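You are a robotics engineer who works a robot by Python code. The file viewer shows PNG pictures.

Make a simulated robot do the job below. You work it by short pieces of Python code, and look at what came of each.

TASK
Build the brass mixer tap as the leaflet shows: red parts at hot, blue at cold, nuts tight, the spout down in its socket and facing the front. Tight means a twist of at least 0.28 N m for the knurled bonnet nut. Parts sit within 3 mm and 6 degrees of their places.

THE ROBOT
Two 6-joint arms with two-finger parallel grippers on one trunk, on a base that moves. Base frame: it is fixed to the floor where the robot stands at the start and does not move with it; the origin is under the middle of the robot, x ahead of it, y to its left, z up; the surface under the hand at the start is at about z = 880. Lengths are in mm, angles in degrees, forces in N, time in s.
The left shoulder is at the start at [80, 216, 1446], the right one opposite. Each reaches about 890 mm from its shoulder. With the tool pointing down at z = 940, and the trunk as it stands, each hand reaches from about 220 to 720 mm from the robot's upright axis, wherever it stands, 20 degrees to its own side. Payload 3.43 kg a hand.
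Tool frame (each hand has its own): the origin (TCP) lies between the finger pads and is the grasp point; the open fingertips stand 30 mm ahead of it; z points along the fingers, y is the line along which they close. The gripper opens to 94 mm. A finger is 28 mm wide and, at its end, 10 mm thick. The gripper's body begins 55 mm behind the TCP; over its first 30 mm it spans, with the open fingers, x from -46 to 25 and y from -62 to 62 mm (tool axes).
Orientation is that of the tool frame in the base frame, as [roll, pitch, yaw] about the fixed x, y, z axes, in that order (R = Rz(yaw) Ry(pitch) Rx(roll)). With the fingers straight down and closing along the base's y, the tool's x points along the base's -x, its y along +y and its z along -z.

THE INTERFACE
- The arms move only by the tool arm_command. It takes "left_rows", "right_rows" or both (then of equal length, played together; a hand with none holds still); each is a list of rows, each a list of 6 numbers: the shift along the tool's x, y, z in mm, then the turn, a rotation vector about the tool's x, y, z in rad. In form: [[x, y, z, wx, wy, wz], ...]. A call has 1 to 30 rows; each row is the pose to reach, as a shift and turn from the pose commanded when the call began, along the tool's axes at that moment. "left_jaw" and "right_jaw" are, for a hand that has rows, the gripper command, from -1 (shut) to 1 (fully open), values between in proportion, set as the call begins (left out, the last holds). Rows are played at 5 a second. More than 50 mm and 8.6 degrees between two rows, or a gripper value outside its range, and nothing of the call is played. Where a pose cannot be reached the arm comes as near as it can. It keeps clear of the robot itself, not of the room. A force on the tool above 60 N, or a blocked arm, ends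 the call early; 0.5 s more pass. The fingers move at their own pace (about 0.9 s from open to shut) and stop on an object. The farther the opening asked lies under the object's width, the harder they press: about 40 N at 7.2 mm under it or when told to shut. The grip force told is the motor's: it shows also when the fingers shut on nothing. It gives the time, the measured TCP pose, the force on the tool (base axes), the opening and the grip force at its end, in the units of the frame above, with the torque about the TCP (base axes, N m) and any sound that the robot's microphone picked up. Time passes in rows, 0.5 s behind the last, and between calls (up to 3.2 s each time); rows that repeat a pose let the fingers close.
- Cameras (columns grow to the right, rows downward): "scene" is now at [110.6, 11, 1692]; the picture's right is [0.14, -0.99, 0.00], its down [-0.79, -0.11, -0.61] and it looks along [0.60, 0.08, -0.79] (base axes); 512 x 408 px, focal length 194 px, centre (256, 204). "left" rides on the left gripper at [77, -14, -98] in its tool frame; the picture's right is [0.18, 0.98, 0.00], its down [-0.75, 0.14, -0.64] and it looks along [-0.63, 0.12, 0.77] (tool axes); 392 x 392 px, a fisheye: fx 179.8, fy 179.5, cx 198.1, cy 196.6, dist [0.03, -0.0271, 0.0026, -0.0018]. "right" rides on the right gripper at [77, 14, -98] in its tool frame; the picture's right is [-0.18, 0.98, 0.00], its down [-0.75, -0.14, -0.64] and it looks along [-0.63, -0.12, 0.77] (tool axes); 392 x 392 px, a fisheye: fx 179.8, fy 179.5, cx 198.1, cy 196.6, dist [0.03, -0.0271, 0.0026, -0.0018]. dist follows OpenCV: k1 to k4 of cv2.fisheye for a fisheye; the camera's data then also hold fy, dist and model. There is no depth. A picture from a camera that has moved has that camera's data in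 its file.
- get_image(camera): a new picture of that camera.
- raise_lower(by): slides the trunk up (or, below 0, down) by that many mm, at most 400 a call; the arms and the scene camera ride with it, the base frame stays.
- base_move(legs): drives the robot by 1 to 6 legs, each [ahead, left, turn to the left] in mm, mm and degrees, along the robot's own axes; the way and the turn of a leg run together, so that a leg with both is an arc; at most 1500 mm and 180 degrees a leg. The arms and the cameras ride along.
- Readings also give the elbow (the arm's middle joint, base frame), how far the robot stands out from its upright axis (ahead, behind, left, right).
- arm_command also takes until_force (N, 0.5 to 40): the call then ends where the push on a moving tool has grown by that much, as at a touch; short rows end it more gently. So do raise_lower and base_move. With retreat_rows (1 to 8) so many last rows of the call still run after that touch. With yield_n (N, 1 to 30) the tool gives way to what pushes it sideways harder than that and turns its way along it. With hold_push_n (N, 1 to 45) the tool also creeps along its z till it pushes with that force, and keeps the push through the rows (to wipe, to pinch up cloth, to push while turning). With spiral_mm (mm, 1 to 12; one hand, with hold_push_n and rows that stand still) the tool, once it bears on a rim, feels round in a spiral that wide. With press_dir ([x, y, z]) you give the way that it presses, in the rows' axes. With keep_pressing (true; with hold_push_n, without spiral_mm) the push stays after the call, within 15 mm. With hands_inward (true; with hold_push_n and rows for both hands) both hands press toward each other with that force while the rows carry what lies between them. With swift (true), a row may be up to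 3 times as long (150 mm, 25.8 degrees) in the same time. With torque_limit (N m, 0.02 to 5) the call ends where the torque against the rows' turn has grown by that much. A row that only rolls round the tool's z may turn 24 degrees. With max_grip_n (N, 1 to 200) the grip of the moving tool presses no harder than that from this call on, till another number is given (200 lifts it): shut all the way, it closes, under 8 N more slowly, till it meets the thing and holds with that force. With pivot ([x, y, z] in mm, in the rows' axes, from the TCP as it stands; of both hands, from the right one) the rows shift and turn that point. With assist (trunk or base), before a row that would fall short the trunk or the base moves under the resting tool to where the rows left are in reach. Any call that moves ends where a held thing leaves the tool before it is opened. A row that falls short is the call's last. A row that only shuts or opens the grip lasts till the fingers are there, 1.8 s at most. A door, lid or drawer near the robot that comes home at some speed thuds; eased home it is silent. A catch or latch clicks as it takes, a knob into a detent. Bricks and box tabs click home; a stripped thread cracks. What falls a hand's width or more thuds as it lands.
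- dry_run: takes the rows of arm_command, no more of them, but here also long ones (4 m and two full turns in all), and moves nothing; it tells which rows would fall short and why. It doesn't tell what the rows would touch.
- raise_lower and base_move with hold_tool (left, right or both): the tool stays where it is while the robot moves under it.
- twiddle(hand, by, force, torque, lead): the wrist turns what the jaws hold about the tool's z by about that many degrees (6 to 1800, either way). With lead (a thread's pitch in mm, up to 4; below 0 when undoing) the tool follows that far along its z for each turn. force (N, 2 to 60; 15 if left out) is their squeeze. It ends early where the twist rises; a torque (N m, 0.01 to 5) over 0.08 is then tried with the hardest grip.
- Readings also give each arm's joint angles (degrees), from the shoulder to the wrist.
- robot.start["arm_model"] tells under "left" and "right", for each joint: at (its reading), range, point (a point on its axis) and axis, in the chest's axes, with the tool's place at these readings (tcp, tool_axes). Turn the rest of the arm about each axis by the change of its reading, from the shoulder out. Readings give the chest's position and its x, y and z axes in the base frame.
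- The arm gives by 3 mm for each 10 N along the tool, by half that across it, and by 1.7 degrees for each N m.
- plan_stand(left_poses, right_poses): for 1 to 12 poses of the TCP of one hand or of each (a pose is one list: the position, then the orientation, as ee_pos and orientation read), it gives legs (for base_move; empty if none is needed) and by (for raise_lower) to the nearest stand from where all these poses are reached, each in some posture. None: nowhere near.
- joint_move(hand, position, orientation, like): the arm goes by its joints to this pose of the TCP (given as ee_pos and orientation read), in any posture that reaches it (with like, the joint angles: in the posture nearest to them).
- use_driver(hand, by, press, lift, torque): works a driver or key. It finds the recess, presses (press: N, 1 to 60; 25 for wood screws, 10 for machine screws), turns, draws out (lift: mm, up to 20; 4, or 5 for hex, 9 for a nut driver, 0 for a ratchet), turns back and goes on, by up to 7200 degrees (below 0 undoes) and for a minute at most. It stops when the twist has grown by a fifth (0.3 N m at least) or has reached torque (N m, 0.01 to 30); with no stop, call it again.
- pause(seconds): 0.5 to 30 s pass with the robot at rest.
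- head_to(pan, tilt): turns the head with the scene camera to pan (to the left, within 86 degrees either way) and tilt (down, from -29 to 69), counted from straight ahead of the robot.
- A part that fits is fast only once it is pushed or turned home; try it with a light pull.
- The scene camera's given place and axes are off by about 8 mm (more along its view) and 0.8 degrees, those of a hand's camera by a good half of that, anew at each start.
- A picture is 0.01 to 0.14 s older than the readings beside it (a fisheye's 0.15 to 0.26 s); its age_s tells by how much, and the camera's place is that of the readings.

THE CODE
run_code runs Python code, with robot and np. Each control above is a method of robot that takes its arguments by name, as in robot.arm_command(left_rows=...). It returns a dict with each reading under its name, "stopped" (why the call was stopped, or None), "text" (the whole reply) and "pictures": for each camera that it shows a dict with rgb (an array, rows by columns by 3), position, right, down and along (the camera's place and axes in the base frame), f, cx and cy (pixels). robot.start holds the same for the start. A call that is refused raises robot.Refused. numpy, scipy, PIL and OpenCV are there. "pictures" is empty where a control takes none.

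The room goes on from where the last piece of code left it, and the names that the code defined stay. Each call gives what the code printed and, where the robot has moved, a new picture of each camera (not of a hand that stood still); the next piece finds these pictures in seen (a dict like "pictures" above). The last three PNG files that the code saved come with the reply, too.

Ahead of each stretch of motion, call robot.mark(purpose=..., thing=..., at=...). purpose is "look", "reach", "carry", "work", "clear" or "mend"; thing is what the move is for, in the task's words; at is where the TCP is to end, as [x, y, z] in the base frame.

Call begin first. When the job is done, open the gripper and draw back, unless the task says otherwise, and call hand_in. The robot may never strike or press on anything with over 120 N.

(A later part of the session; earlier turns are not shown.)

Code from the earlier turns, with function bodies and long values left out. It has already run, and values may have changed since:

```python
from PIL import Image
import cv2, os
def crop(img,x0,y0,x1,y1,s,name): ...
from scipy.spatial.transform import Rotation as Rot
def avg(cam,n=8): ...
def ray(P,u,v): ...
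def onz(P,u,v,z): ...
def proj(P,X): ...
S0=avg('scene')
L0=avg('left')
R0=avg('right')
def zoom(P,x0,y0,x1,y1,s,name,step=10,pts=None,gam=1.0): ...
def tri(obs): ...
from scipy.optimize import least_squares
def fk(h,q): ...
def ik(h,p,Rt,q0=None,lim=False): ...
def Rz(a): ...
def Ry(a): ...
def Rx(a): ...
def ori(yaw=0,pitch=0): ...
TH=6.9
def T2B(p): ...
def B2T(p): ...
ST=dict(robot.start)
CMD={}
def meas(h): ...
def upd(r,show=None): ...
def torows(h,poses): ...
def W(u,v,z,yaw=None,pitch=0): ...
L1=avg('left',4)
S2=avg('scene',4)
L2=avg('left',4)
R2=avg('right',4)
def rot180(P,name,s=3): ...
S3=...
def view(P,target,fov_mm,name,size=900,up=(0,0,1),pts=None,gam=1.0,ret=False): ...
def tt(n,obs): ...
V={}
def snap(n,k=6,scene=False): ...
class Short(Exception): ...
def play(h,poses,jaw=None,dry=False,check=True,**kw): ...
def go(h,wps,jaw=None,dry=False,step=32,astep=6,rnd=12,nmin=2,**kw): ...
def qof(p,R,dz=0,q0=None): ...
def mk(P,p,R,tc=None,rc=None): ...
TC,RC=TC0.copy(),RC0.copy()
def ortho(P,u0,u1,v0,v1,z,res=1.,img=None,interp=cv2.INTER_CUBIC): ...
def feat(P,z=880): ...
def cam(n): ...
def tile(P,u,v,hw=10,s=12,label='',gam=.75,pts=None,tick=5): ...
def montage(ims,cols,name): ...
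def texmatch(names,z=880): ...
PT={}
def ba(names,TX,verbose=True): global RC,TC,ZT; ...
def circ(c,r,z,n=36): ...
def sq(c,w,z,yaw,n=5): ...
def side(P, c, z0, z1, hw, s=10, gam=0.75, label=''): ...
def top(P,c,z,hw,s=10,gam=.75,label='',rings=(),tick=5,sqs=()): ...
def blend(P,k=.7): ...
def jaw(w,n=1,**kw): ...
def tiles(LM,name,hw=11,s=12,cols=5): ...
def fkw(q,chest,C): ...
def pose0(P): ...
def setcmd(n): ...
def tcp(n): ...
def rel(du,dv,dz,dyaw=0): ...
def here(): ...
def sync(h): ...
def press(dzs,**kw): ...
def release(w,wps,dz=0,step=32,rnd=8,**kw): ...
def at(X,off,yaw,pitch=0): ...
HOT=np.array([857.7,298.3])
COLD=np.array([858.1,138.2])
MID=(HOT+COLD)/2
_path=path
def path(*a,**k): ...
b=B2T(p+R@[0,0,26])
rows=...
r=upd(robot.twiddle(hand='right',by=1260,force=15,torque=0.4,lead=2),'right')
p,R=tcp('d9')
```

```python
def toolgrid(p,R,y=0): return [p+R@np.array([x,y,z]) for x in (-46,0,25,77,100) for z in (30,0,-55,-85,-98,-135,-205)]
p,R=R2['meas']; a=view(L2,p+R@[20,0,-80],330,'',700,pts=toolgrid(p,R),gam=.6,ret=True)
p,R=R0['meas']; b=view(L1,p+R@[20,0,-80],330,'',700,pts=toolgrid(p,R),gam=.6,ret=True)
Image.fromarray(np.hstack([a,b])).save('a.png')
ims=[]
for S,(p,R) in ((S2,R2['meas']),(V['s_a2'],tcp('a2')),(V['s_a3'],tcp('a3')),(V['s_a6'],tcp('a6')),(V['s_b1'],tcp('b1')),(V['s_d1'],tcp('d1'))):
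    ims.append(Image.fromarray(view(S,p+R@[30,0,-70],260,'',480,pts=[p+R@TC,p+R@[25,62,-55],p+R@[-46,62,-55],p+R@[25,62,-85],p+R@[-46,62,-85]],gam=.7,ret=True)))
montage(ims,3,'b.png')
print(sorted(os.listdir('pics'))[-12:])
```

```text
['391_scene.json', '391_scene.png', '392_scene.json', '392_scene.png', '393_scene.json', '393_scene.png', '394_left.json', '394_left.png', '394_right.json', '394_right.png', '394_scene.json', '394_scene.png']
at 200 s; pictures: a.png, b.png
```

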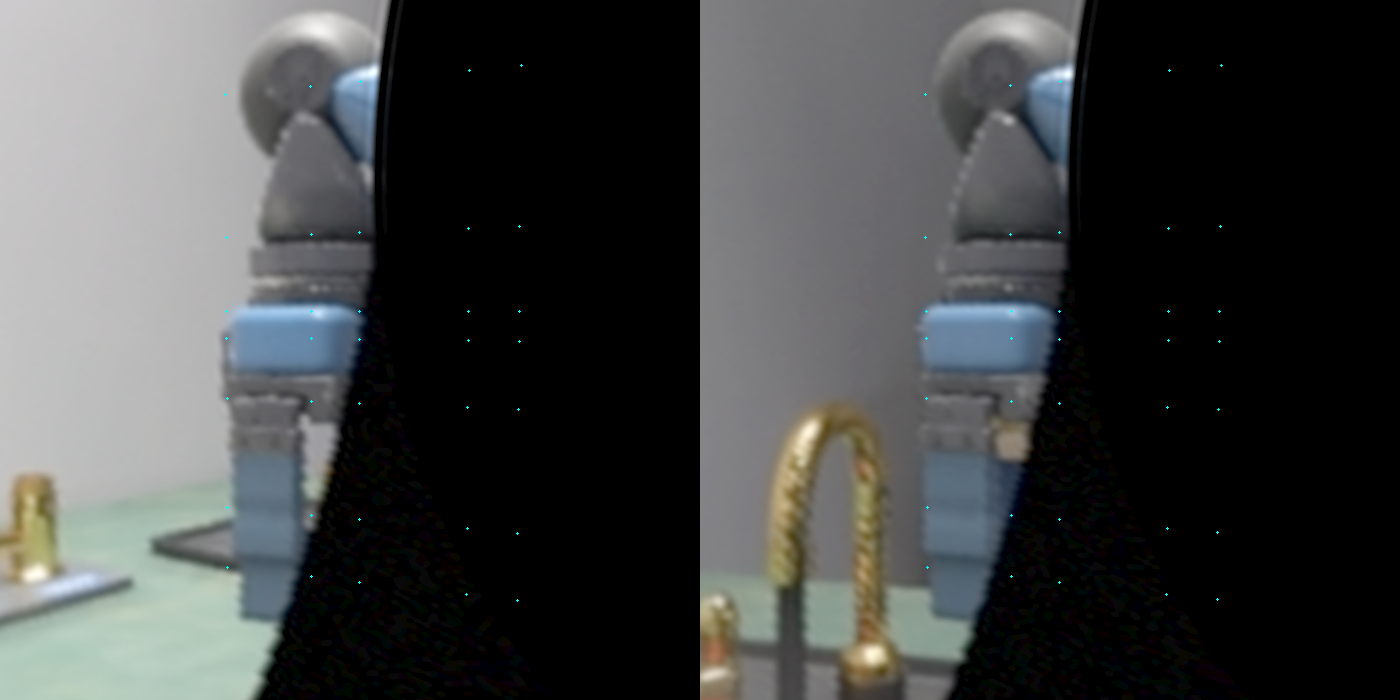

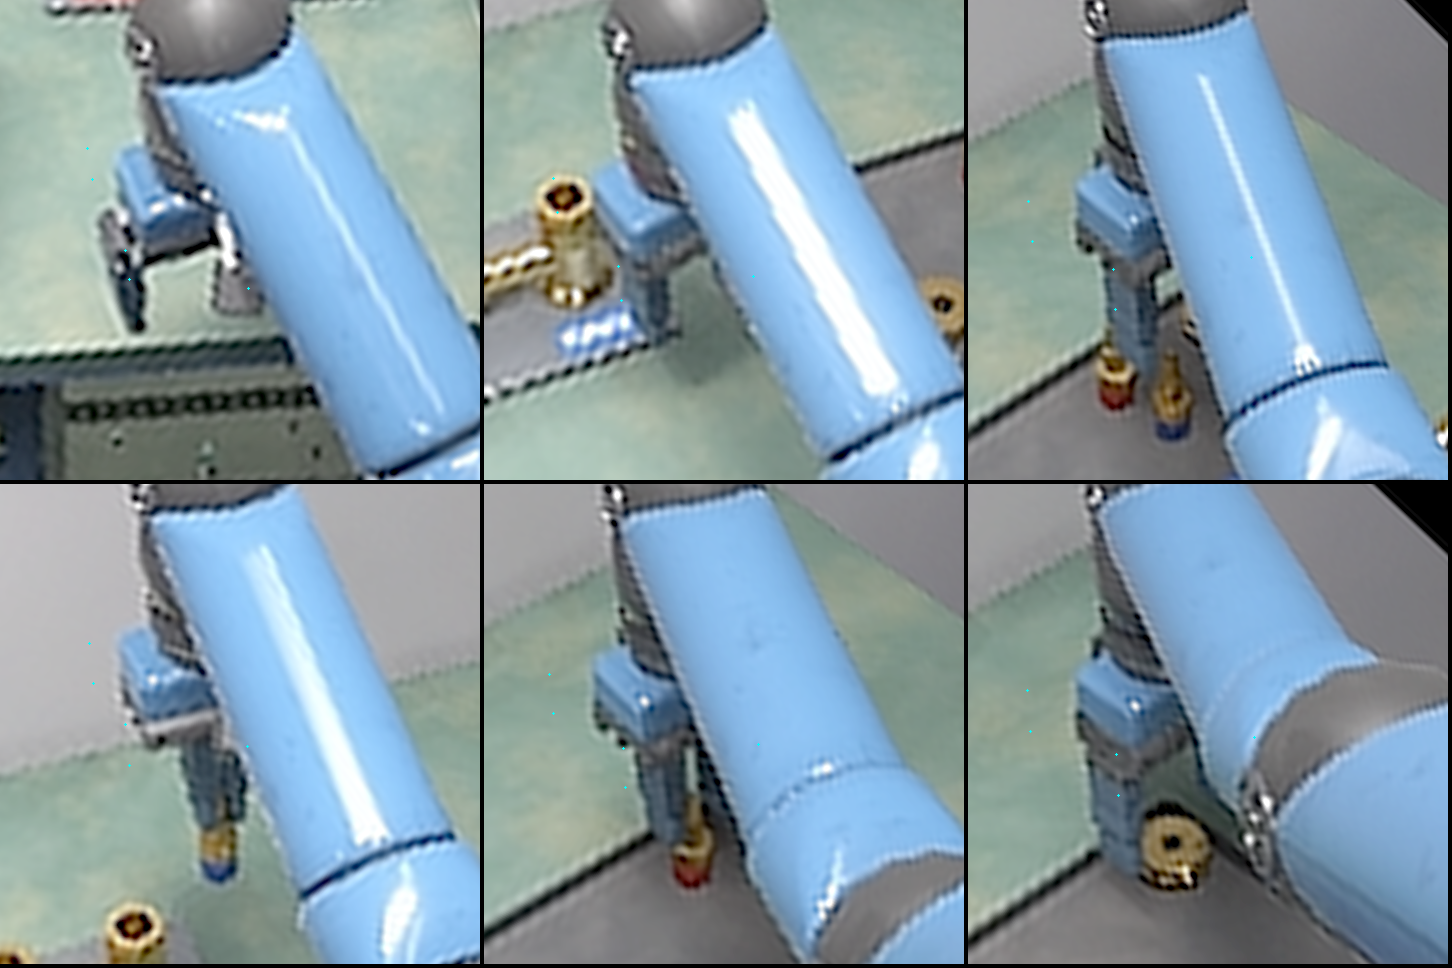

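```python
import json
print(json.load(open('pics/394_right.json')))
hit=[]
for f in sorted(os.listdir('pics')):
    if f.endswith('right.json'):
        j=json.load(open('pics/'+f))
        if 'position' in j and np.linalg.norm(np.array(j['position'])-V['c8']['position'])<.5: hit.append(int(f.split('_')[0]))
print(hit)
fs=[f for f in sorted(os.listdir('pics')) if f.endswith('scene.png') and int(f.split('_')[0]) in hit]; print(fs)
S=dict(V['s_d9']); S['rgb']=np.array(Image.open('pics/'+fs[-1]).convert('RGB'))
p,R=tcp('c8'); ims=[Image.fromarray(view(S,p+R@[30,0,-70],260,'',480,pts=[p+R@TC],gam=.7,ret=True))]
p,R=meas('left'); ims.append(Image.fromarray(view(V['s_d9'],p+R@[0,0,-70],260,'',480,pts=[p+R@[77,-14,-98]],gam=.7,ret=True)))
p,R=np.array([247.8,637.2,1114.8]),Rot.from_euler('xyz',[-180,59.9,-170.1],degrees=True).as_matrix(); ims.append(Image.fromarray(view(S2,p+R@[0,0,-70],260,'',480,pts=[p+R@[77,-14,-98]],gam=.7,ret=True)))
montage(ims,3,'a.png')
montage([top(cam(n),[630,-145],881.8,35,7,label=n) for n in ('r0','a3','c1')]+[top(cam(n),[663,-27],881.8,35,7,label=n) for n in ('a2','a3','c3')],3,'b.png')
montage([side(cam(n),c,865,990,25,7,label=n) for n,c in (('r2',[630,-145]),('c1',[630,-145]),('r2',[663,-27]),('a2',[663,-27]))],4,'c.png')
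```

```text
{'position': [757.6, 226.8, 1091.6], 'right': [-0.1802, 0.9836, -0.0009], 'down': [0.7583, 0.1395, 0.6368], 'along': [0.6265, 0.1141, -0.771], 'f': 179.8, 'cx': 198.1, 'cy': 196.6, 'fy': 179.5, 'dist': [0.03, -0.0271, 0.0026, -0.0018], 'model': 'fisheye', 'age_s': 0.212}
[299, 300, 301, 302, 303, 304, 305]
['305_scene.png']
at 200 s; pictures: a.png, b.png, c.png
```

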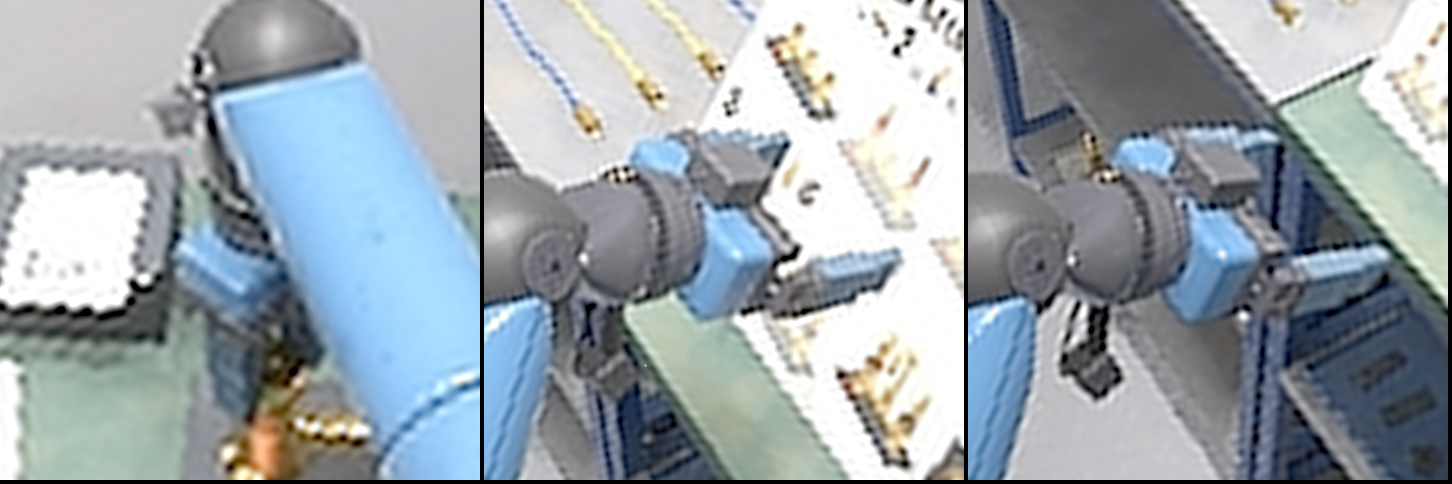

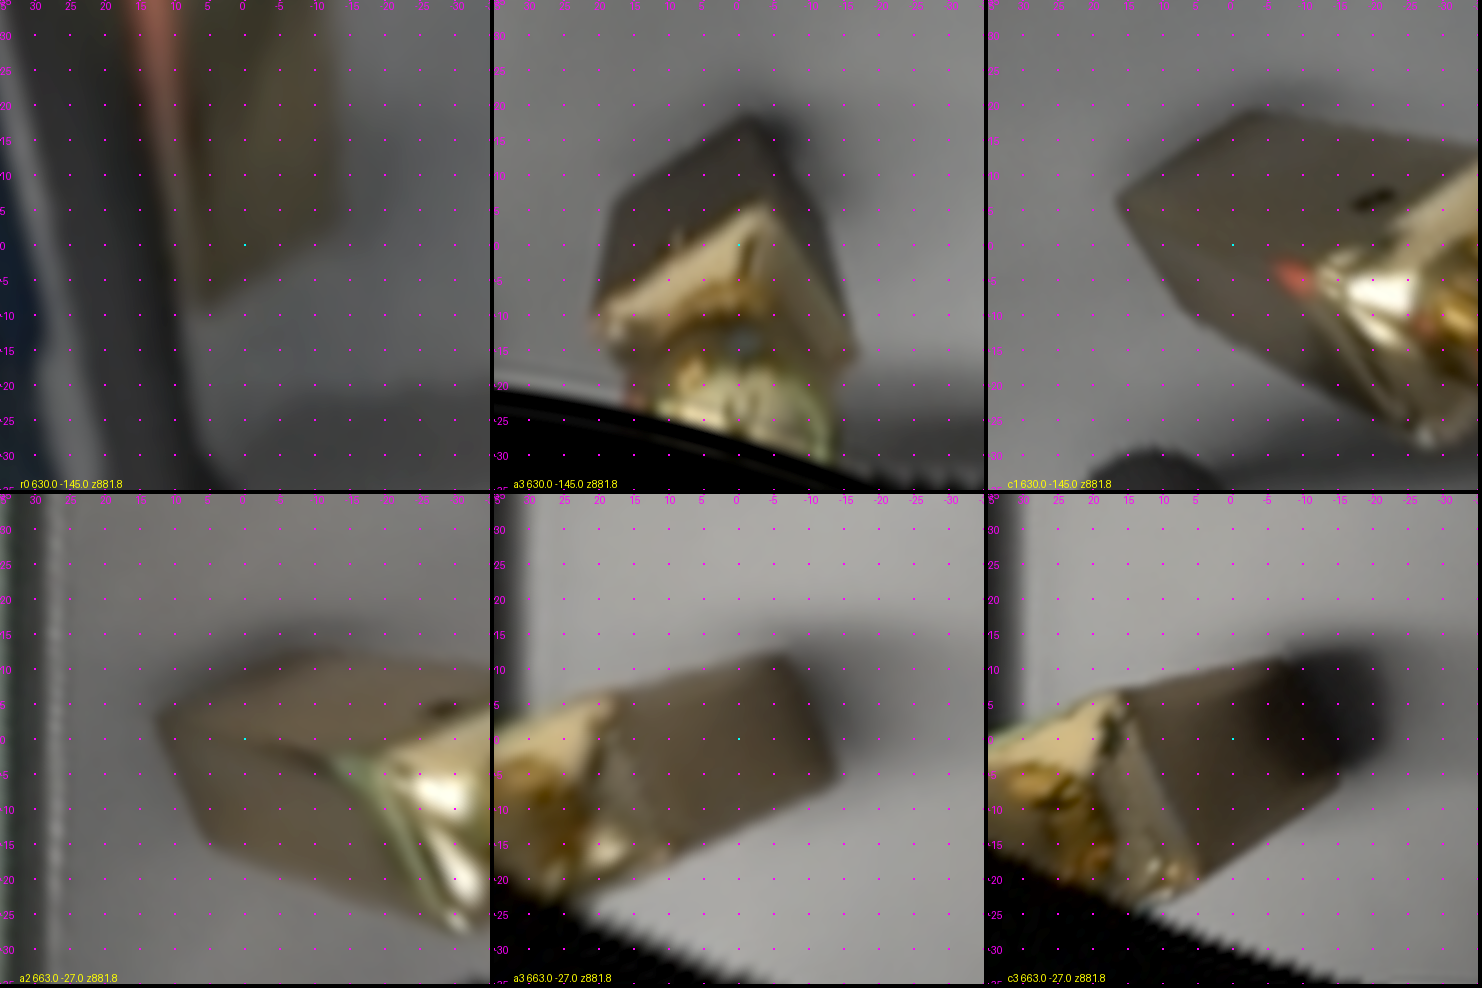

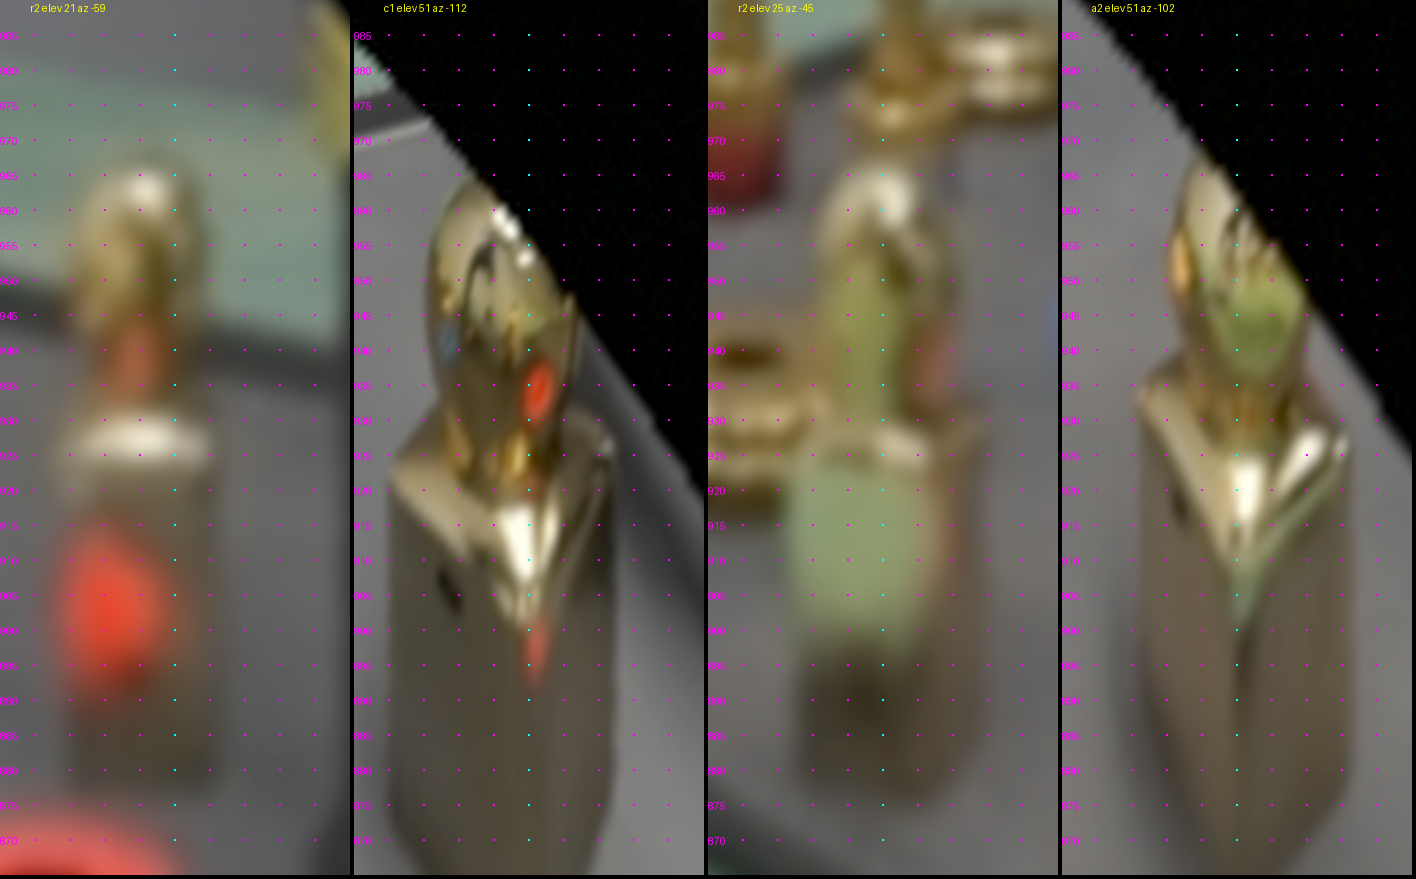

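```python
PT['red']=B2T(onz(cam('c1'),146.6,26.3,891.8)); print('red',PT['red'])
H1=np.array([661.8,-27.6]); H2=np.array([634.4,-142.5])
sobs=[(S0,'rstem',284.5,181),(S2,'rstem',397,204.7),(S3,'rstem',403,247),(S0,'bstem',287.2,187.3),(S2,'bstem',400.3,212.2),(S3,'bstem',406.5,257.3),(S0,'nut1',269.2,199.6),(S2,'nut1',373.5,220.3),(S3,'nut1',375,264.8),(S0,'nut2',300,186),(S2,'nut2',411.8,216.4),(S3,'nut2',420,259.2),(S0,'blue',285.3,204.6),(S2,'blue',391.3,231),(S3,'blue',396.3,279),(S0,'red',274,221),(S2,'red',376,244.3),(S3,'red',378.4,297.6),(S0,'hot',199.6,172.8),(S2,'hot',306.7,172.5),(S0,'mid',214.8,173.5),(S2,'mid',322,177.7),(S0,'cold',229.6,173),(S2,'cold',337.7,181)]
def fixcam(P,x):
    M=np.stack([P['right'],P['down'],P['along']],1); Q=dict(P); M2=M@Rot.from_rotvec(np.radians(x[3:6])).as_matrix(); Q.update(position=P['position']+M@x[:3],right=M2[:,0],down=M2[:,1],along=M2[:,2]); return Q
s=least_squares(lambda x:np.r_[np.ravel([(proj(fixcam(P,x),T2B(PT[k]))[0]-[u,v])/.3 for P,k,u,v in sobs]),x[:3]/8,x[3:]/.8],np.zeros(6)); SX=s.x; print(SX,np.sqrt((s.fun[:-6]**2).mean())*.3)
lobs=[(L1,'rstem',122.5,110.5),(L1,'bstem',112,107),(L1,'blue',102.5,80.7),(L1,'hot',269.5,132.5),(L1,'mid',240.5,125.8),(L1,'cold',211.5,123.3),(L1,'pc',193,86),(L1,'ph',295.5,99.5),(L0,'red',58.5,181.3),(L0,'blue',56,218.3)]
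s=least_squares(lambda x:np.r_[np.ravel([(proj(fixcam(P,x),T2B(PT[k]))[0]-[u,v])/.4 for P,k,u,v in lobs]),x[:3]/4,x[3:]/.5],np.zeros(6)); LX=s.x; print(LX,np.sqrt((s.fun[:-6]**2).mean())*.4)
def spout_pts(b,t,zc,ztip=985,z0=885,n=24):
    b=np.array(b,float);t=np.array(t,float); r=np.linalg.norm(t-b)/2; d=(t-b)/(2*r); c=(b+t)/2
    P=[np.r_[b,z] for z in np.arange(z0,zc,6)]+[np.r_[c-d*r*np.cos(a),zc+r*np.sin(a)] for a in np.linspace(0,np.pi,n)]+[np.r_[t,z] for z in np.arange(zc,ztip,-6)]
    return np.array(P)
SB=np.array([579.,-213]); STP=np.array([589.,-133.5])
sp=spout_pts(SB,STP,1010,885)@Rz(TH).T
cs=[fixcam(S2,SX),fixcam(S3,SX),fixcam(L1,LX),fixcam(S0,SX),cam('r0'),fixcam(L0,LX)]
montage([Image.fromarray(view(P,T2B([584,-173,965]),230,'',520,pts=sp,gam=.7,ret=True)) for P in cs],3,'a.png')
```

```text
red [616.23 -88.77 891.8 ]
[ 2.94  9.9  10.57  0.41  0.33 -0.21] 0.32353575434727216
[ 2.18  4.32  6.53  0.37 -0.27 -0.43] 0.27657573762240834
at 200 s; pictures: a.png
```

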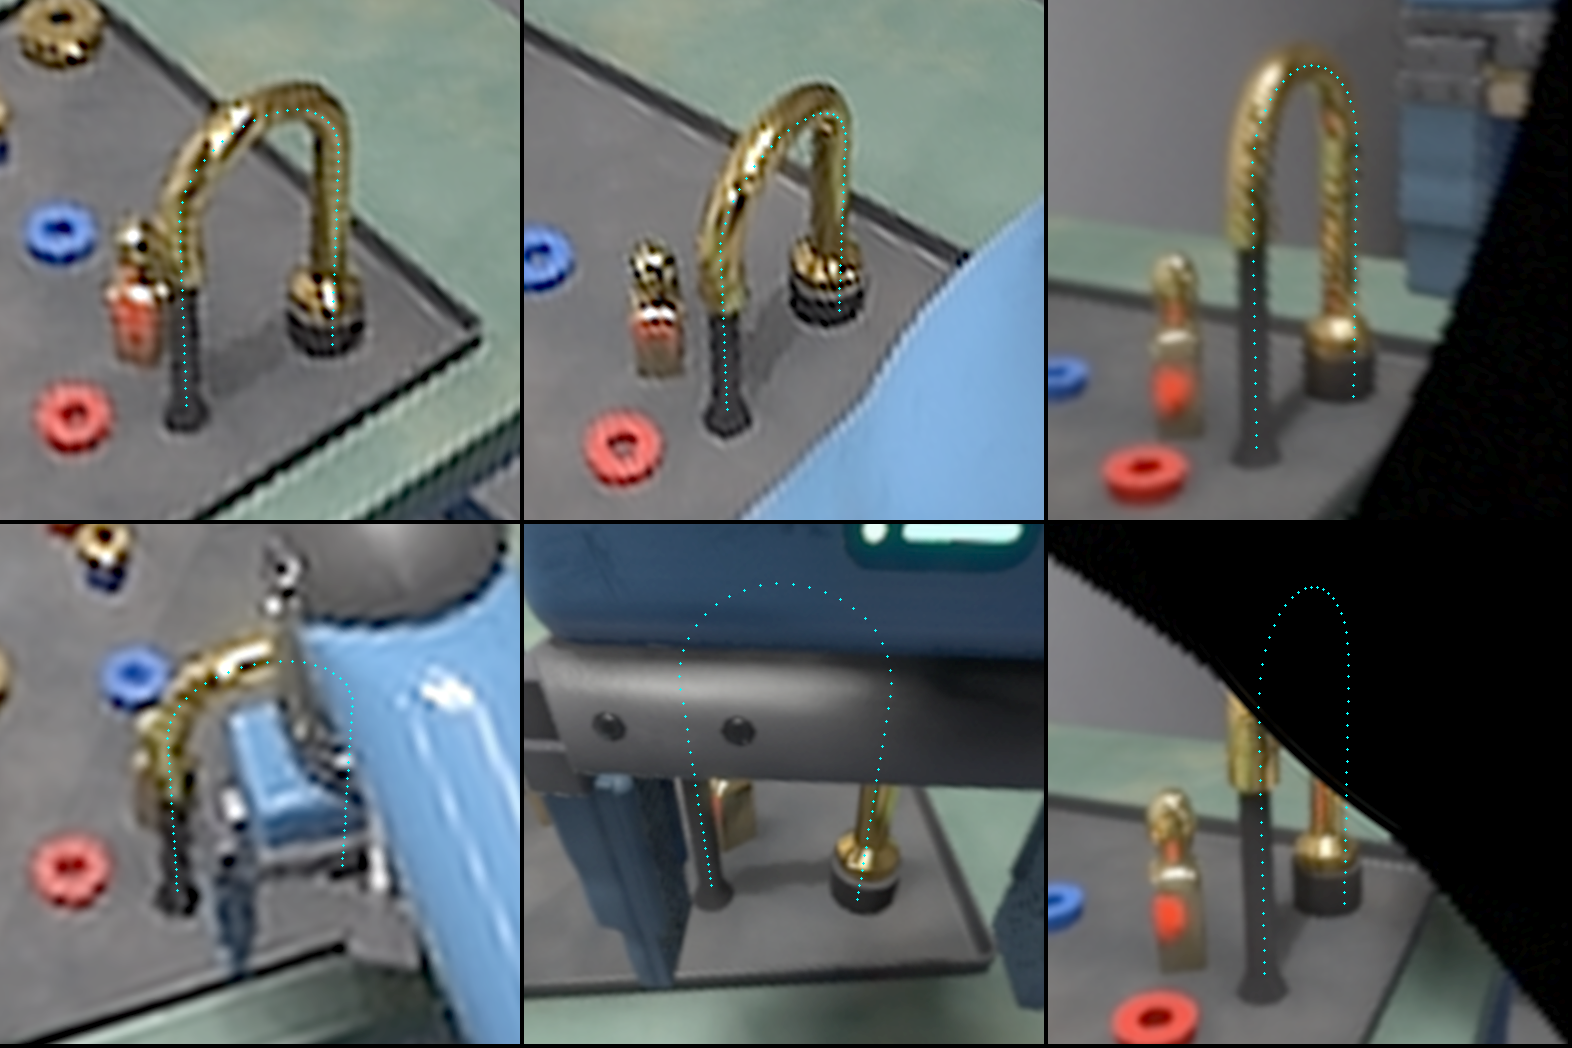

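```python
SB=np.array([589.,-216]); STP=np.array([589.5,-134])
def col(c,z0,z1,r): return [np.r_[c[:2],z,r] for z in np.arange(z0,z1+.1,3)]
OB=dict(spout=np.array([np.r_[p,8.5] for p in spout_pts(SB,STP,1013,885,n=40)]+col(SB,885,900,17)),h1=np.array(col(H1,885,915,15)+col(H1,915,957,10)),h2=np.array(col(H2,885,915,15)+col(H2,915,957,10)))
def boxes(w):
    B=[(-28,25,-62,62,-100,-55),(-46,-25,-18,18,-90,-50),(72,112,-2,34,-140,-92),(30,95,-5,30,-140,-115),(-36,36,-36,36,-245,-100)]
    for s in (-1,1):
        for t,z0,z1 in ((10,10,30),(16,-42,10),(18,-55,-40)): B.append((-15,15,*sorted((s*w/2,s*(w/2+t))),z0,z1))
    return np.array(B,float)
def clear(pose,w,obs,dz=0,q=None):
    p,R=pose; out={}; B=boxes(w)
    if q is not None:
        C=np.array(ST['chest axes']); c=np.array(ST['chest position'])+[0,0,dz]; pts=fk('right',q)[2]; e=C.T@pts[3]+c; f=C.T@pts[4]+c; wr=C.T@pts[5]+c
    for k in obs:
        O=OB[k]; Xw=O[:,:3]@Rz(TH).T; X=(Xw-p)@R
        d=np.linalg.norm(np.maximum(np.maximum(B[None,:,0::2]-X[:,None],X[:,None]-B[None,:,1::2]),0),axis=2)-O[:,3:4]
        m=d.min(); part=int(d.min(0).argmin())
        if q is not None:
            for a,b,rad in ((e,f,58),(f,wr,44)):
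                t=np.clip((Xw-a)@(b-a)/((b-a)@(b-a)),0,1); dd=(np.linalg.norm(Xw-a-t[:,None]*(b-a),axis=1)-rad-O[:,3]).min()
                if dd<m: m=dd; part='arm'
        out[k]=(round(m),part)
    return out
for nm,X in (('blue',PT['blue']),('red',PT['red'])):
    print(nm)
    for yaw in range(-150,181,15):
        pose=W(X[0],X[1],913.5,yaw); q,ok=qof(*pose,q0=[30,10,0,95,0,-105,-15-yaw]); print('  ',yaw,ok,clear(pose,46,['spout','h1','h2'],0,q))
```

```text
blue
   -150 True {'spout': (25, 'arm'), 'h1': (65, 0), 'h2': (28, 1)}
   -135 True {'spout': (25, 'arm'), 'h1': (61, 0), 'h2': (16, 0)}
   -120 True {'spout': (25, 'arm'), 'h1': (65, 0), 'h2': (9, 0)}
   -105 True {'spout': (25, 'arm'), 'h1': (76, 0), 'h2': (13, 0)}
   -90 True {'spout': (25, 'arm'), 'h1': (63, 2), 'h2': (13, 0)}
   -75 True {'spout': (25, 'arm'), 'h1': (47, 2), 'h2': (9, 0)}
   -60 True {'spout': (25, 'arm'), 'h1': (44, 2), 'h2': (18, 0)}
   -45 True {'spout': (25, 'arm'), 'h1': (43, 2), 'h2': (32, 0)}
   -30 True {'spout': (25, 'arm'), 'h1': (58, 2), 'h2': (42, 0)}
   -15 True {'spout': (11, 2), 'h1': (66, 0), 'h2': (39, 2)}
   0 True {'spout': (6, 2), 'h1': (61, 0), 'h2': (38, 2)}
   15 True {'spout': (1, 2), 'h1': (64, 0), 'h2': (38, 2)}
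   30 True {'spout': (5, 2), 'h1': (65, 0), 'h2': (32, 0)}
   45 True {'spout': (16, 2), 'h1': (60, 0), 'h2': (18, 0)}
   60 True {'spout': (25, 'arm'), 'h1': (62, 0), 'h2': (10, 0)}
   75 True {'spout': (25, 'arm'), 'h1': (73, 0), 'h2': (13, 0)}
   90 True {'spout': (25, 'arm'), 'h1': (77, 1), 'h2': (13, 0)}
   105 True {'spout': (25, 'arm'), 'h1': (79, 1), 'h2': (9, 0)}
   120 True {'spout': (25, 'arm'), 'h1': (80, 1), 'h2': (15, 0)}
   135 True {'spout': (25, 'arm'), 'h1': (77, 1), 'h2': (28, 1)}
   150 False {'spout': (25, 'arm'), 'h1': (75, 0), 'h2': (24, 1)}
   165 False {'spout': (25, 'arm'), 'h1': (64, 0), 'h2': (26, 1)}
   180 False {'spout': (25, 'arm'), 'h1': (60, 0), 'h2': (27, 1)}
red
   -150 True {'spout': (-1, 1), 'h1': (36, 0), 'h2': (2, 0)}
   -135 True {'spout': (-4, 1), 'h1': (39, 2), 'h2': (1, 9)}
   -120 True {'spout': (-2, 1), 'h1': (38, 2), 'h2': (5, 0)}
   -105 True {'spout': (-4, 1), 'h1': (37, 0), 'h2': (5, 1)}
   -90 True {'spout': (0, 1), 'h1': (28, 0), 'h2': (0, 1)}
   -75 True {'spout': (-7, 4), 'h1': (15, 0), 'h2': (2, 1)}
   -60 True {'spout': (-8, 0), 'h1': (5, 0), 'h2': (2, 1)}
   -45 True {'spout': (-8, 0), 'h1': (8, 0), 'h2': (1, 1)}
   -30 True {'spout': (-8, 0), 'h1': (8, 0), 'h2': (9, 0)}
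   -15 True {'spout': (-8, 0), 'h1': (5, 0), 'h2': (2, 0)}
   0 True {'spout': (-7, 0), 'h1': (11, 0), 'h2': (0, 6)}
   15 True {'spout': (-7, 4), 'h1': (23, 1), 'h2': (2, 0)}
   30 True {'spout': (1, 4), 'h1': (18, 1), 'h2': (2, 0)}
   45 True {'spout': (1, 3), 'h1': (20, 1), 'h2': (1, 6)}
   60 True {'spout': (-8, 3), 'h1': (20, 1), 'h2': (7, 0)}
   75 True {'spout': (-8, 2), 'h1': (18, 1), 'h2': (15, 0)}
   90 True {'spout': (-8, 2), 'h1': (22, 1), 'h2': (21, 0)}
   105 True {'spout': (-7, 4), 'h1': (12, 0), 'h2': (24, 0)}
   120 True {'spout': (-8, 0), 'h1': (4, 0), 'h2': (23, 0)}
   135 True {'spout': (-8, 0), 'h1': (8, 0), 'h2': (18, 0)}
   150 False {'spout': (-8, 0), 'h1': (8, 0), 'h2': (11, 0)}
   165 False {'spout': (-8, 0), 'h1': (5, 0), 'h2': (3, 0)}
   180 False {'spout': (-8, 0), 'h1': (14, 0), 'h2': (0, 9)}
at 200 s; pictures: none, as the robot has not moved
```

```python
def ringgrasp(X,yaw,pitch,zc=883.3,off=4):
    R=ori(yaw+TH,pitch); f=Rz(yaw)@[1,0,0]; sg=1 if pitch>=0 else -1
    corner=np.r_[X[:2],zc]-sg*f*off
    return (T2B(corner)-R@[13.3*sg,0,30],R)
res=[]
for pitch in (10,15,20,25,30,-15,-20,-25,-30):
    best=[]
    for yaw in range(-160,150,5):
        pose=ringgrasp(PT['red'],yaw,pitch); c=clear(pose,44,['spout','h1','h2']); best.append((min(v[0] for v in c.values()),yaw,c))
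    best.sort(key=lambda t:-t[0])
    for b in best[:3]:
        pose=ringgrasp(PT['red'],b[1],pitch); q,ok=qof(*pose,q0=[30,10,0,95,0,-105,-15-b[1]]); print('red',pitch,b,q.round(),ok)
for nm,X,y0,obs in (('h1',H1,23.5,['spout','h2']),('h2',H2,33.4,['spout'])):
  for yaw in (y0,y0-90,y0+90,y0-180):
    for pitch in (-20,-10,0,10,20,30):
        pose=at(np.r_[X,915],[0,0,18],yaw,pitch); q,ok=qof(*pose,q0=[30,10,0,95,0,-105,-15-yaw]); print(nm,yaw,pitch,ok,q.round(),clear(pose,38,obs,0,q))
```

```text
red 10 (8, -80, {'spout': (8, 1), 'h1': (13, 0), 'h2': (12, 1)}) [ 35.  -6.   0. 109.  -9. -98.  59.] True
red 10 (6, -75, {'spout': (6, 5), 'h1': (9, 0), 'h2': (12, 1)}) [ 35.  -6.   0. 109.  -8. -97.  54.] True
red 10 (4, -85, {'spout': (4, 1), 'h1': (18, 0), 'h2': (11, 1)}) [ 35.  -6.   0. 108.  -9. -99.  64.] True
red 15 (9, -105, {'spout': (10, 1), 'h1': (24, 0), 'h2': (9, 8)}) [  31.   -4.    0.  106.  -15. -102.   86.] True
red 15 (8, -100, {'spout': (8, 1), 'h1': (21, 0), 'h2': (11, 8)}) [  31.   -5.    0.  107.  -15. -100.   81.] True
red 15 (8, -85, {'spout': (8, 1), 'h1': (10, 0), 'h2': (18, 8)}) [ 31.  -7.   0. 109. -14. -97.  67.] True
red 20 (12, -100, {'spout': (16, 1), 'h1': (13, 0), 'h2': (12, 8)}) [  27.   -5.    0.  106.  -20. -100.   84.] True
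red 20 (10, -105, {'spout': (18, 1), 'h1': (16, 0), 'h2': (10, 8)}) [  27.   -4.    0.  105.  -20. -102.   89.] True
red 20 (10, -95, {'spout': (15, 1), 'h1': (10, 0), 'h2': (14, 8)}) [ 27.  -6.   0. 107. -20. -98.  79.] True
red 25 (8, -110, {'spout': (24, 5), 'h1': (10, 0), 'h2': (8, 8)}) [  24.   -3.    0.  103.  -25. -104.   96.] True
red 25 (8, -105, {'spout': (22, 5), 'h1': (8, 0), 'h2': (11, 8)}) [  24.   -4.    0.  104.  -25. -102.   91.] True
red 25 (6, -115, {'spout': (27, 5), 'h1': (11, 0), 'h2': (6, 8)}) [  24.   -1.    0.  101.  -25. -106.  100.] True
red 30 (6, -35, {'spout': (6, 6), 'h1': (18, 0), 'h2': (10, 5)}) [ 34. -21.   0. 117.  -8. -68.  17.] True
red 30 (5, -55, {'spout': (7, 6), 'h1': (5, 0), 'h2': (19, 5)}) [ 26. -18.   0. 115. -21. -76.  45.] True
red 30 (5, -50, {'spout': (5, 6), 'h1': (9, 0), 'h2': (17, 5)}) [ 28. -19.   0. 116. -18. -73.  39.] True
red -15 (4, 15, {'spout': (7, 5), 'h1': (10, 0), 'h2': (4, 6)}) [  34.    3.    0.   98.   -9. -114.  -37.] True
red -15 (4, 20, {'spout': (9, 5), 'h1': (14, 0), 'h2': (4, 6)}) [  34.    3.    0.   99.  -10. -113.  -42.] True
red -15 (3, 10, {'spout': (5, 5), 'h1': (6, 0), 'h2': (3, 0)}) [  35.    4.    0.   98.   -8. -114.  -33.] True
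red -20 (4, 20, {'spout': (10, 5), 'h1': (6, 0), 'h2': (4, 6)}) [  32.    5.    0.   95.  -13. -116.  -41.] False
red -20 (3, 15, {'spout': (7, 5), 'h1': (3, 0), 'h2': (4, 6)}) [  33.    6.    0.   94.  -12. -117.  -37.] False
red -20 (3, 25, {'spout': (12, 5), 'h1': (8, 1), 'h2': (3, 6)}) [  31.    5.    0.   96.  -14. -115.  -46.] True
red -25 (5, 140, {'spout': (5, 0), 'h1': (13, 0), 'h2': (12, 8)}) [  34.  -17.    0.  116.   -9.  -76. -158.] True
red -25 (4, 125, {'spout': (5, 9), 'h1': (4, 0), 'h2': (18, 8)}) [  29.  -15.    0.  115.  -16.  -80. -139.] True
red -25 (4, 130, {'spout': (4, 9), 'h1': (7, 0), 'h2': (16, 8)}) [  31.  -16.    0.  115.  -14.  -78. -145.] True
red -30 (6, 145, {'spout': (6, 9), 'h1': (18, 0), 'h2': (10, 8)}) [  34.  -21.    0.  117.   -8.  -68. -163.] True
red -30 (5, 125, {'spout': (7, 9), 'h1': (5, 0), 'h2': (19, 8)}) [  26.  -18.    0.  115.  -21.  -76. -135.] True
red -30 (5, 130, {'spout': (5, 9), 'h1': (9, 0), 'h2': (17, 8)}) [  28.  -19.    0.  116.  -18.  -73. -141.] True
h1 23.5 -20 False [  21.   11.    0.   91.  -11. -119.  -34.] {'spout': (78, 2), 'h2': (69, 5)}
h1 23.5 -10 True [  24.    6.    0.   99.   -6. -113.  -35.] {'spout': (64, 2), 'h2': (66, 0)}
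h1 23.5 0 True [  27.    1.    0.  105.   -0. -106.  -36.] {'spout': (59, 2), 'h2': (54, 0)}
h1 23.5 10 True [ 31.  -4.   0. 110.   6. -98. -39.] {'spout': (54, 4), 'h2': (43, 0)}
h1 23.5 20 True [ 36.  -9.   0. 113.  14. -90. -43.] {'spout': (37, 4), 'h2': (33, 0)}
h1 23.5 30 True [ 41. -13.   0. 114.  23. -81. -49.] {'spout': (20, 0), 'h2': (26, 0)}
h1 -66.5 -20 False [  36.    8.    0.   94.   16. -116.   50.] {'spout': (38, 0), 'h2': (37, 0)}
h1 -66.5 -10 True [  32.    5.    0.  100.    8. -111.   52.] {'spout': (43, 0), 'h2': (50, 0)}
h1 -66.5 0 True [  28.    1.    0.  105.   -0. -106.   54.] {'spout': (53, 0), 'h2': (64, 0)}
h1 -66.5 10 True [  22.   -3.    0.  109.   -9. -101.   57.] {'spout': (63, 0), 'h2': (73, 5)}
h1 -66.5 20 True [ 16.  -5.   0. 110. -18. -95.  62.] {'spout': (74, 0), 'h2': (72, 5)}
h1 -66.5 30 True [ 10.  -8.   0. 109. -28. -91.  68.] {'spout': (85, 0), 'h2': (71, 5)}
h1 113.5 -20 True [  16.   -5.    0.  110.  -18.  -95. -118.] {'spout': (72, 2), 'h2': (72, 8)}
h1 113.5 -10 True [  22.   -3.    0.  109.   -9. -101. -123.] {'spout': (65, 0), 'h2': (73, 8)}
h1 113.5 0 True [  27.    1.    0.  105.   -0. -106. -126.] {'spout': (56, 0), 'h2': (67, 0)}
h1 113.5 10 True [  32.    5.    0.  100.    8. -111. -128.] {'spout': (45, 0), 'h2': (53, 0)}
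h1 113.5 20 False [  36.    8.    0.   94.   16. -116. -130.] {'spout': (39, 0), 'h2': (40, 0)}
h1 113.5 30 False [  40.   12.    0.   86.   23. -119. -131.] {'spout': (29, 'arm'), 'h2': (27, 0)}
h1 -156.5 -20 True [ 36.  -9.   0. 113.  14. -90. 137.] {'spout': (34, 0), 'h2': (32, 0)}
h1 -156.5 -10 True [ 31.  -4.   0. 110.   6. -98. 141.] {'spout': (53, 0), 'h2': (41, 0)}
h1 -156.5 0 True [  28.    1.    0.  105.   -0. -106.  144.] {'spout': (72, 1), 'h2': (52, 0)}
h1 -156.5 10 True [  24.    6.    0.   99.   -6. -113.  145.] {'spout': (82, 1), 'h2': (63, 0)}
h1 -156.5 20 False [  21.   11.    0.   91.  -11. -119.  146.] {'spout': (90, 8), 'h2': (69, 8)}
h1 -156.5 30 False [  19.   16.    0.   81.  -16. -123.  147.] {'spout': (90, 8), 'h2': (69, 8)}
h2 33.4 -20 True [  36.    9.    0.   93.  -18. -113.  -60.] {'spout': (-8, 2)}
h2 33.4 -10 True [  41.    6.    0.   98.   -9. -110.  -62.] {'spout': (-8, 2)}
h2 33.4 0 True [  46.    4.    0.  102.   -0. -106.  -64.] {'spout': (-8, 3)}
h2 33.4 10 True [  51.    1.    0.  105.   10. -102.  -67.] {'spout': (-8, 0)}
h2 33.4 20 True [ 57.  -1.   0. 105.  20. -98. -72.] {'spout': (-8, 0)}
h2 33.4 30 True [ 63.  -2.   0. 103.  30. -95. -77.] {'spout': (-8, 0)}
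h2 -56.6 -20 False [  50.   14.    0.   86.    8. -119.   24.] {'spout': (4, 'arm')}
h2 -56.6 -10 True [  48.    9.    0.   95.    4. -113.   25.] {'spout': (-1, 4)}
h2 -56.6 0 True [  46.    4.    0.  102.   -0. -106.   26.] {'spout': (-8, 4)}
h2 -56.6 10 True [ 43.  -2.   0. 108.  -5. -97.  28.] {'spout': (-8, 0)}
h2 -56.6 20 True [ 40.  -7.   0. 111. -10. -87.  31.] {'spout': (-8, 0)}
h2 -56.6 30 True [ 36. -12.   0. 113. -18. -76.  36.] {'spout': (-8, 0)}
h2 123.4 -20 True [  40.   -7.    0.  111.  -10.  -87. -149.] {'spout': (-8, 0)}
h2 123.4 -10 True [  43.   -2.    0.  108.   -5.  -97. -152.] {'spout': (-8, 0)}
h2 123.4 0 True [  46.    4.    0.  102.   -0. -106. -154.] {'spout': (-8, 0)}
h2 123.4 10 True [  48.    9.    0.   95.    4. -113. -155.] {'spout': (-1, 4)}
h2 123.4 20 False [  50.   14.    0.   86.    8. -119. -156.] {'spout': (4, 'arm')}
h2 123.4 30 False [  52.   20.    0.   75.   12. -123. -156.] {'spout': (-8, 'arm')}
h2 -146.6 -20 True [ 57.  -1.   0. 105.  20. -98. 108.] {'spout': (-8, 0)}
h2 -146.6 -10 True [  51.    1.    0.  105.   10. -102.  113.] {'spout': (-8, 0)}
h2 -146.6 0 True [  46.    4.    0.  102.   -0. -106.  116.] {'spout': (-8, 4)}
h2 -146.6 10 True [  41.    6.    0.   98.   -9. -110.  118.] {'spout': (5, 1)}
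h2 -146.6 20 True [  36.    9.    0.   93.  -18. -113.  120.] {'spout': (7, 5)}
h2 -146.6 30 False [  33.   13.    0.   85.  -25. -116.  122.] {'spout': (6, 5)}
at 200 s; pictures: none, as the robot has not moved
```

```python
robot.mark(purpose='clear',thing='second bonnet nut',at=T2B([858,138,1053]).tolist())
r=upd(robot.raise_lower(by=58),'right'); sync('right'); sync('left'); print(B2T(CMD['right'][0]),r['trunk travel left (down, up)'])
assert CMD['right'][0][2]>1048
BL=PT['blue']
robot.mark(purpose='reach',thing='blue ring',at=T2B([BL[0],BL[1],914]).tolist())
wps=[W(830,80,1056),W(BL[0]+3,BL[1]+4,985,-35),W(BL[0],BL[1],938)]
def sweep(wps,w,obs,start=None,**k):
    ps=_path(*(start or CMD['right']),wps,step=k.get('step',8),astep=k.get('step',8)*6/32,rnd=k.get('rnd',10)); q=ST['right_joint angles']; worst={}
    for pose in ps:
        q,ok=qof(*pose,q0=q); c=clear(pose,w,obs,0,q)
        if not ok: print('out of reach',B2T(pose[0]),q)
        for o,v in c.items():
            if o not in worst or v[0]<worst[o][0][0]: worst[o]=(v,B2T(pose[0]).round())
    print(worst); return min(v[0][0] for v in worst.values())
assert sweep(wps,66,['spout','h1','h2'])>15
go('right',wps,jaw=46,rnd=10)
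P=snap('e1',scene=True); c=B2T(tcp('e1')[0]); print(c)
montage([top(cam('e1'),BL,891.8,30,8,rings=(7.3,16)),top(cam('e1'),PT['red'],891.8,30,8,rings=(7.3,16)),top(cam('e1'),H2,881.8,30,8)],3,'b.png')
zoom(P,20,0,380,250,3,'a.png',20,gam=.75)
```

```text
t 201.7 T [ 857.77  137.85 1051.7 ] ori [-180.0, -0.4, -158.9] F [-0.5, -0.8, 0.0] M [-0.02, 0.0, -0.01] w 65.7 gf 0.0 q [5.9, 34.6, 0.0, 67.5, -0.1, -102.6, -5.1] chest [149.3, 256.7, 1504.0]
[ 858.16  137.65 1052.22] [-835.0, 5.0]
{'spout': ((48, 2), array([ 716., -153.,  938.])), 'h1': ((72, 2), array([ 716., -153.,  938.])), 'h2': ((43, 5), array([ 717., -152.,  948.]))}
t 204.6 T [ 715.37 -154.06  938.4 ] ori [179.9, 0.4, 152.0] F [0.3, 0.0, 0.4] M [0.03, 0.03, -0.01] w 46.4 gf 0.1 q [41.8, 15.4, 0.0, 77.5, 0.1, -92.6, 8.2] chest [149.1, 256.7, 1504.0]
>> right joints allow a turn about the tool's z of: [160.0, -180.0]
  meas-cmd [-0.97 -1.23  0.4 ] [-0.1 -0.4  0.1]
[ 716.1  -153.4   938.97]
at 205 s; pictures: scene, right, left, b.png, a.png
```

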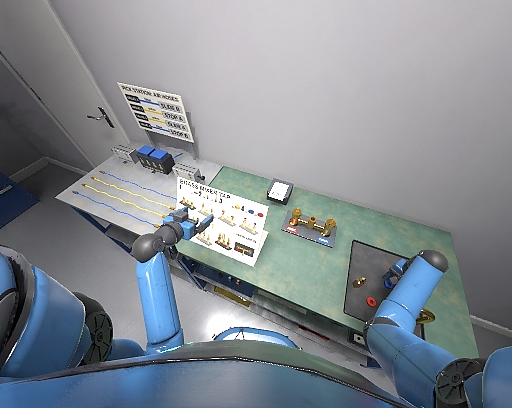

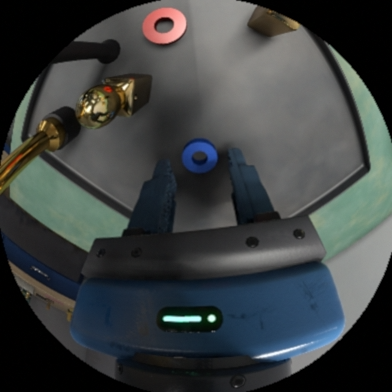

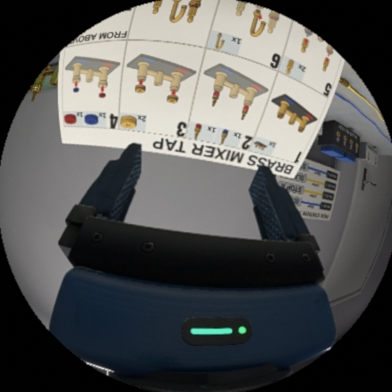

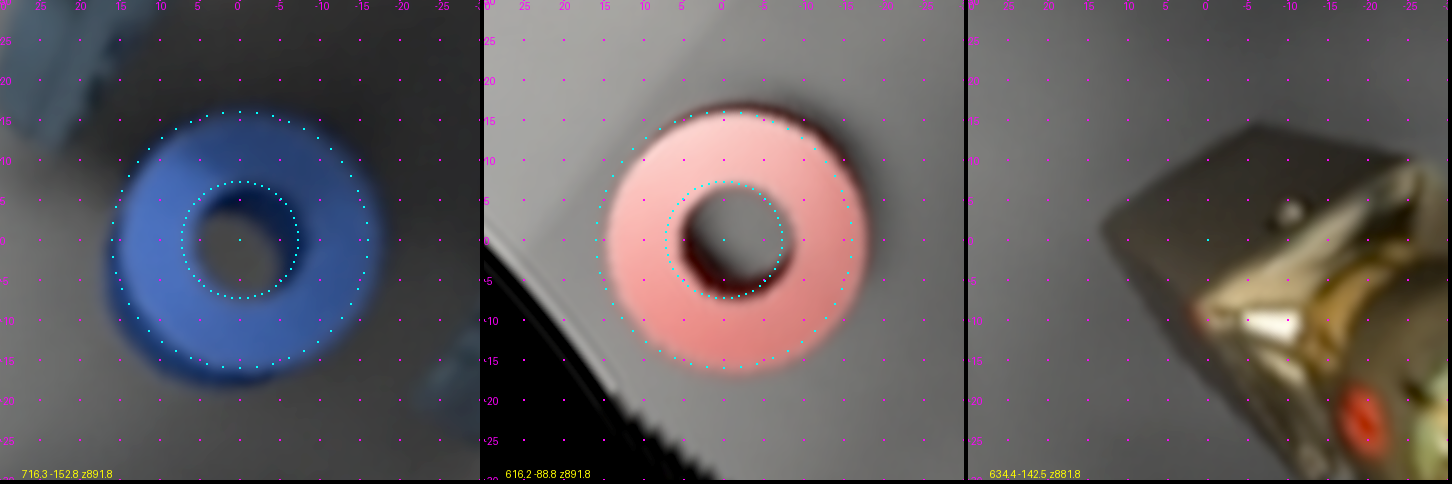

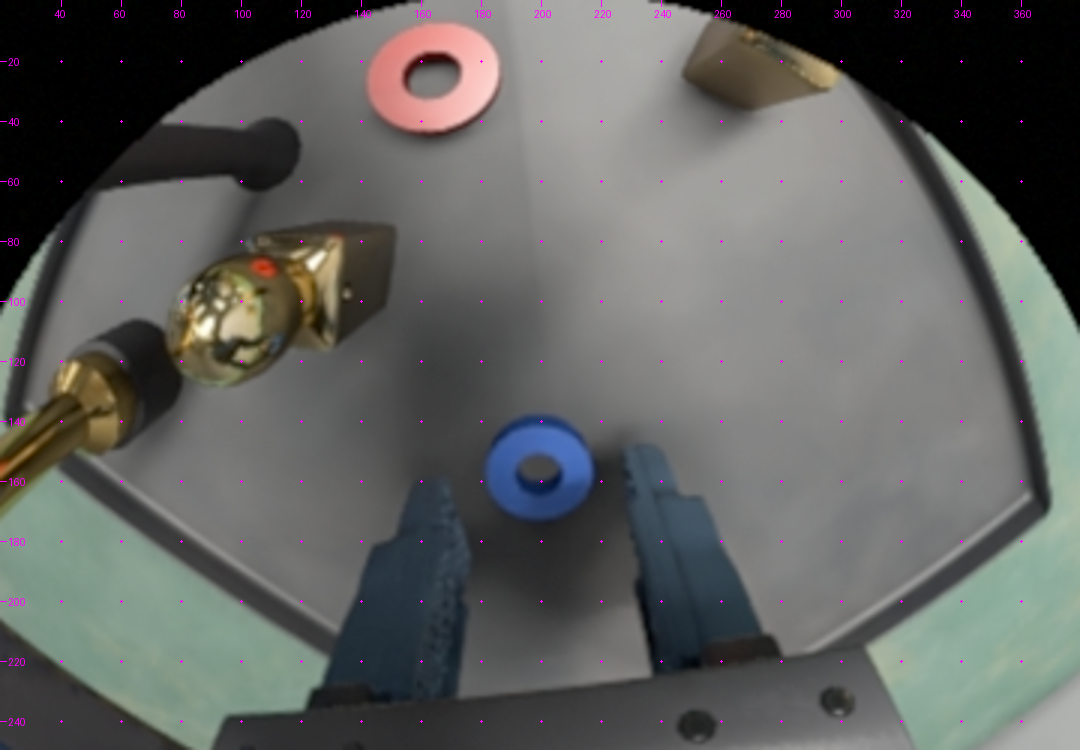

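```python
setcmd('e1')
r=go('right',[W(716.1,-153.9,914.2,-35)],step=8,until_force=4)
P=snap('e2'); c=B2T(tcp('e2')[0]); print(c)
montage([top(cam('e2'),c,891.8,30,8,rings=(7.3,16)),top(cam('e2'),H2,881.8,30,8)],3,'b.png')
```

```text
tcp [ 716.1  -153.4   938.97]
t 206.4 T [ 716.37 -153.27  914.1 ] ori [-179.9, -0.3, 152.1] F [0.0, -0.1, 2.4] M [-0.04, -0.03, 0.03] w 46.4 gf 0.1 q [41.7, 16.3, 0.0, 71.8, 0.0, -88.4, 8.2] chest [147.4, 256.7, 1503.1]
>> right joints allow a turn about the tool's z of: [160.0, -180.0]
  meas-cmd [ 0.27  0.63 -0.1 ] [0.05 0.31 0.2 ]
[ 715.89 -152.9   913.89]
at 206 s; pictures: scene, right, b.png
```

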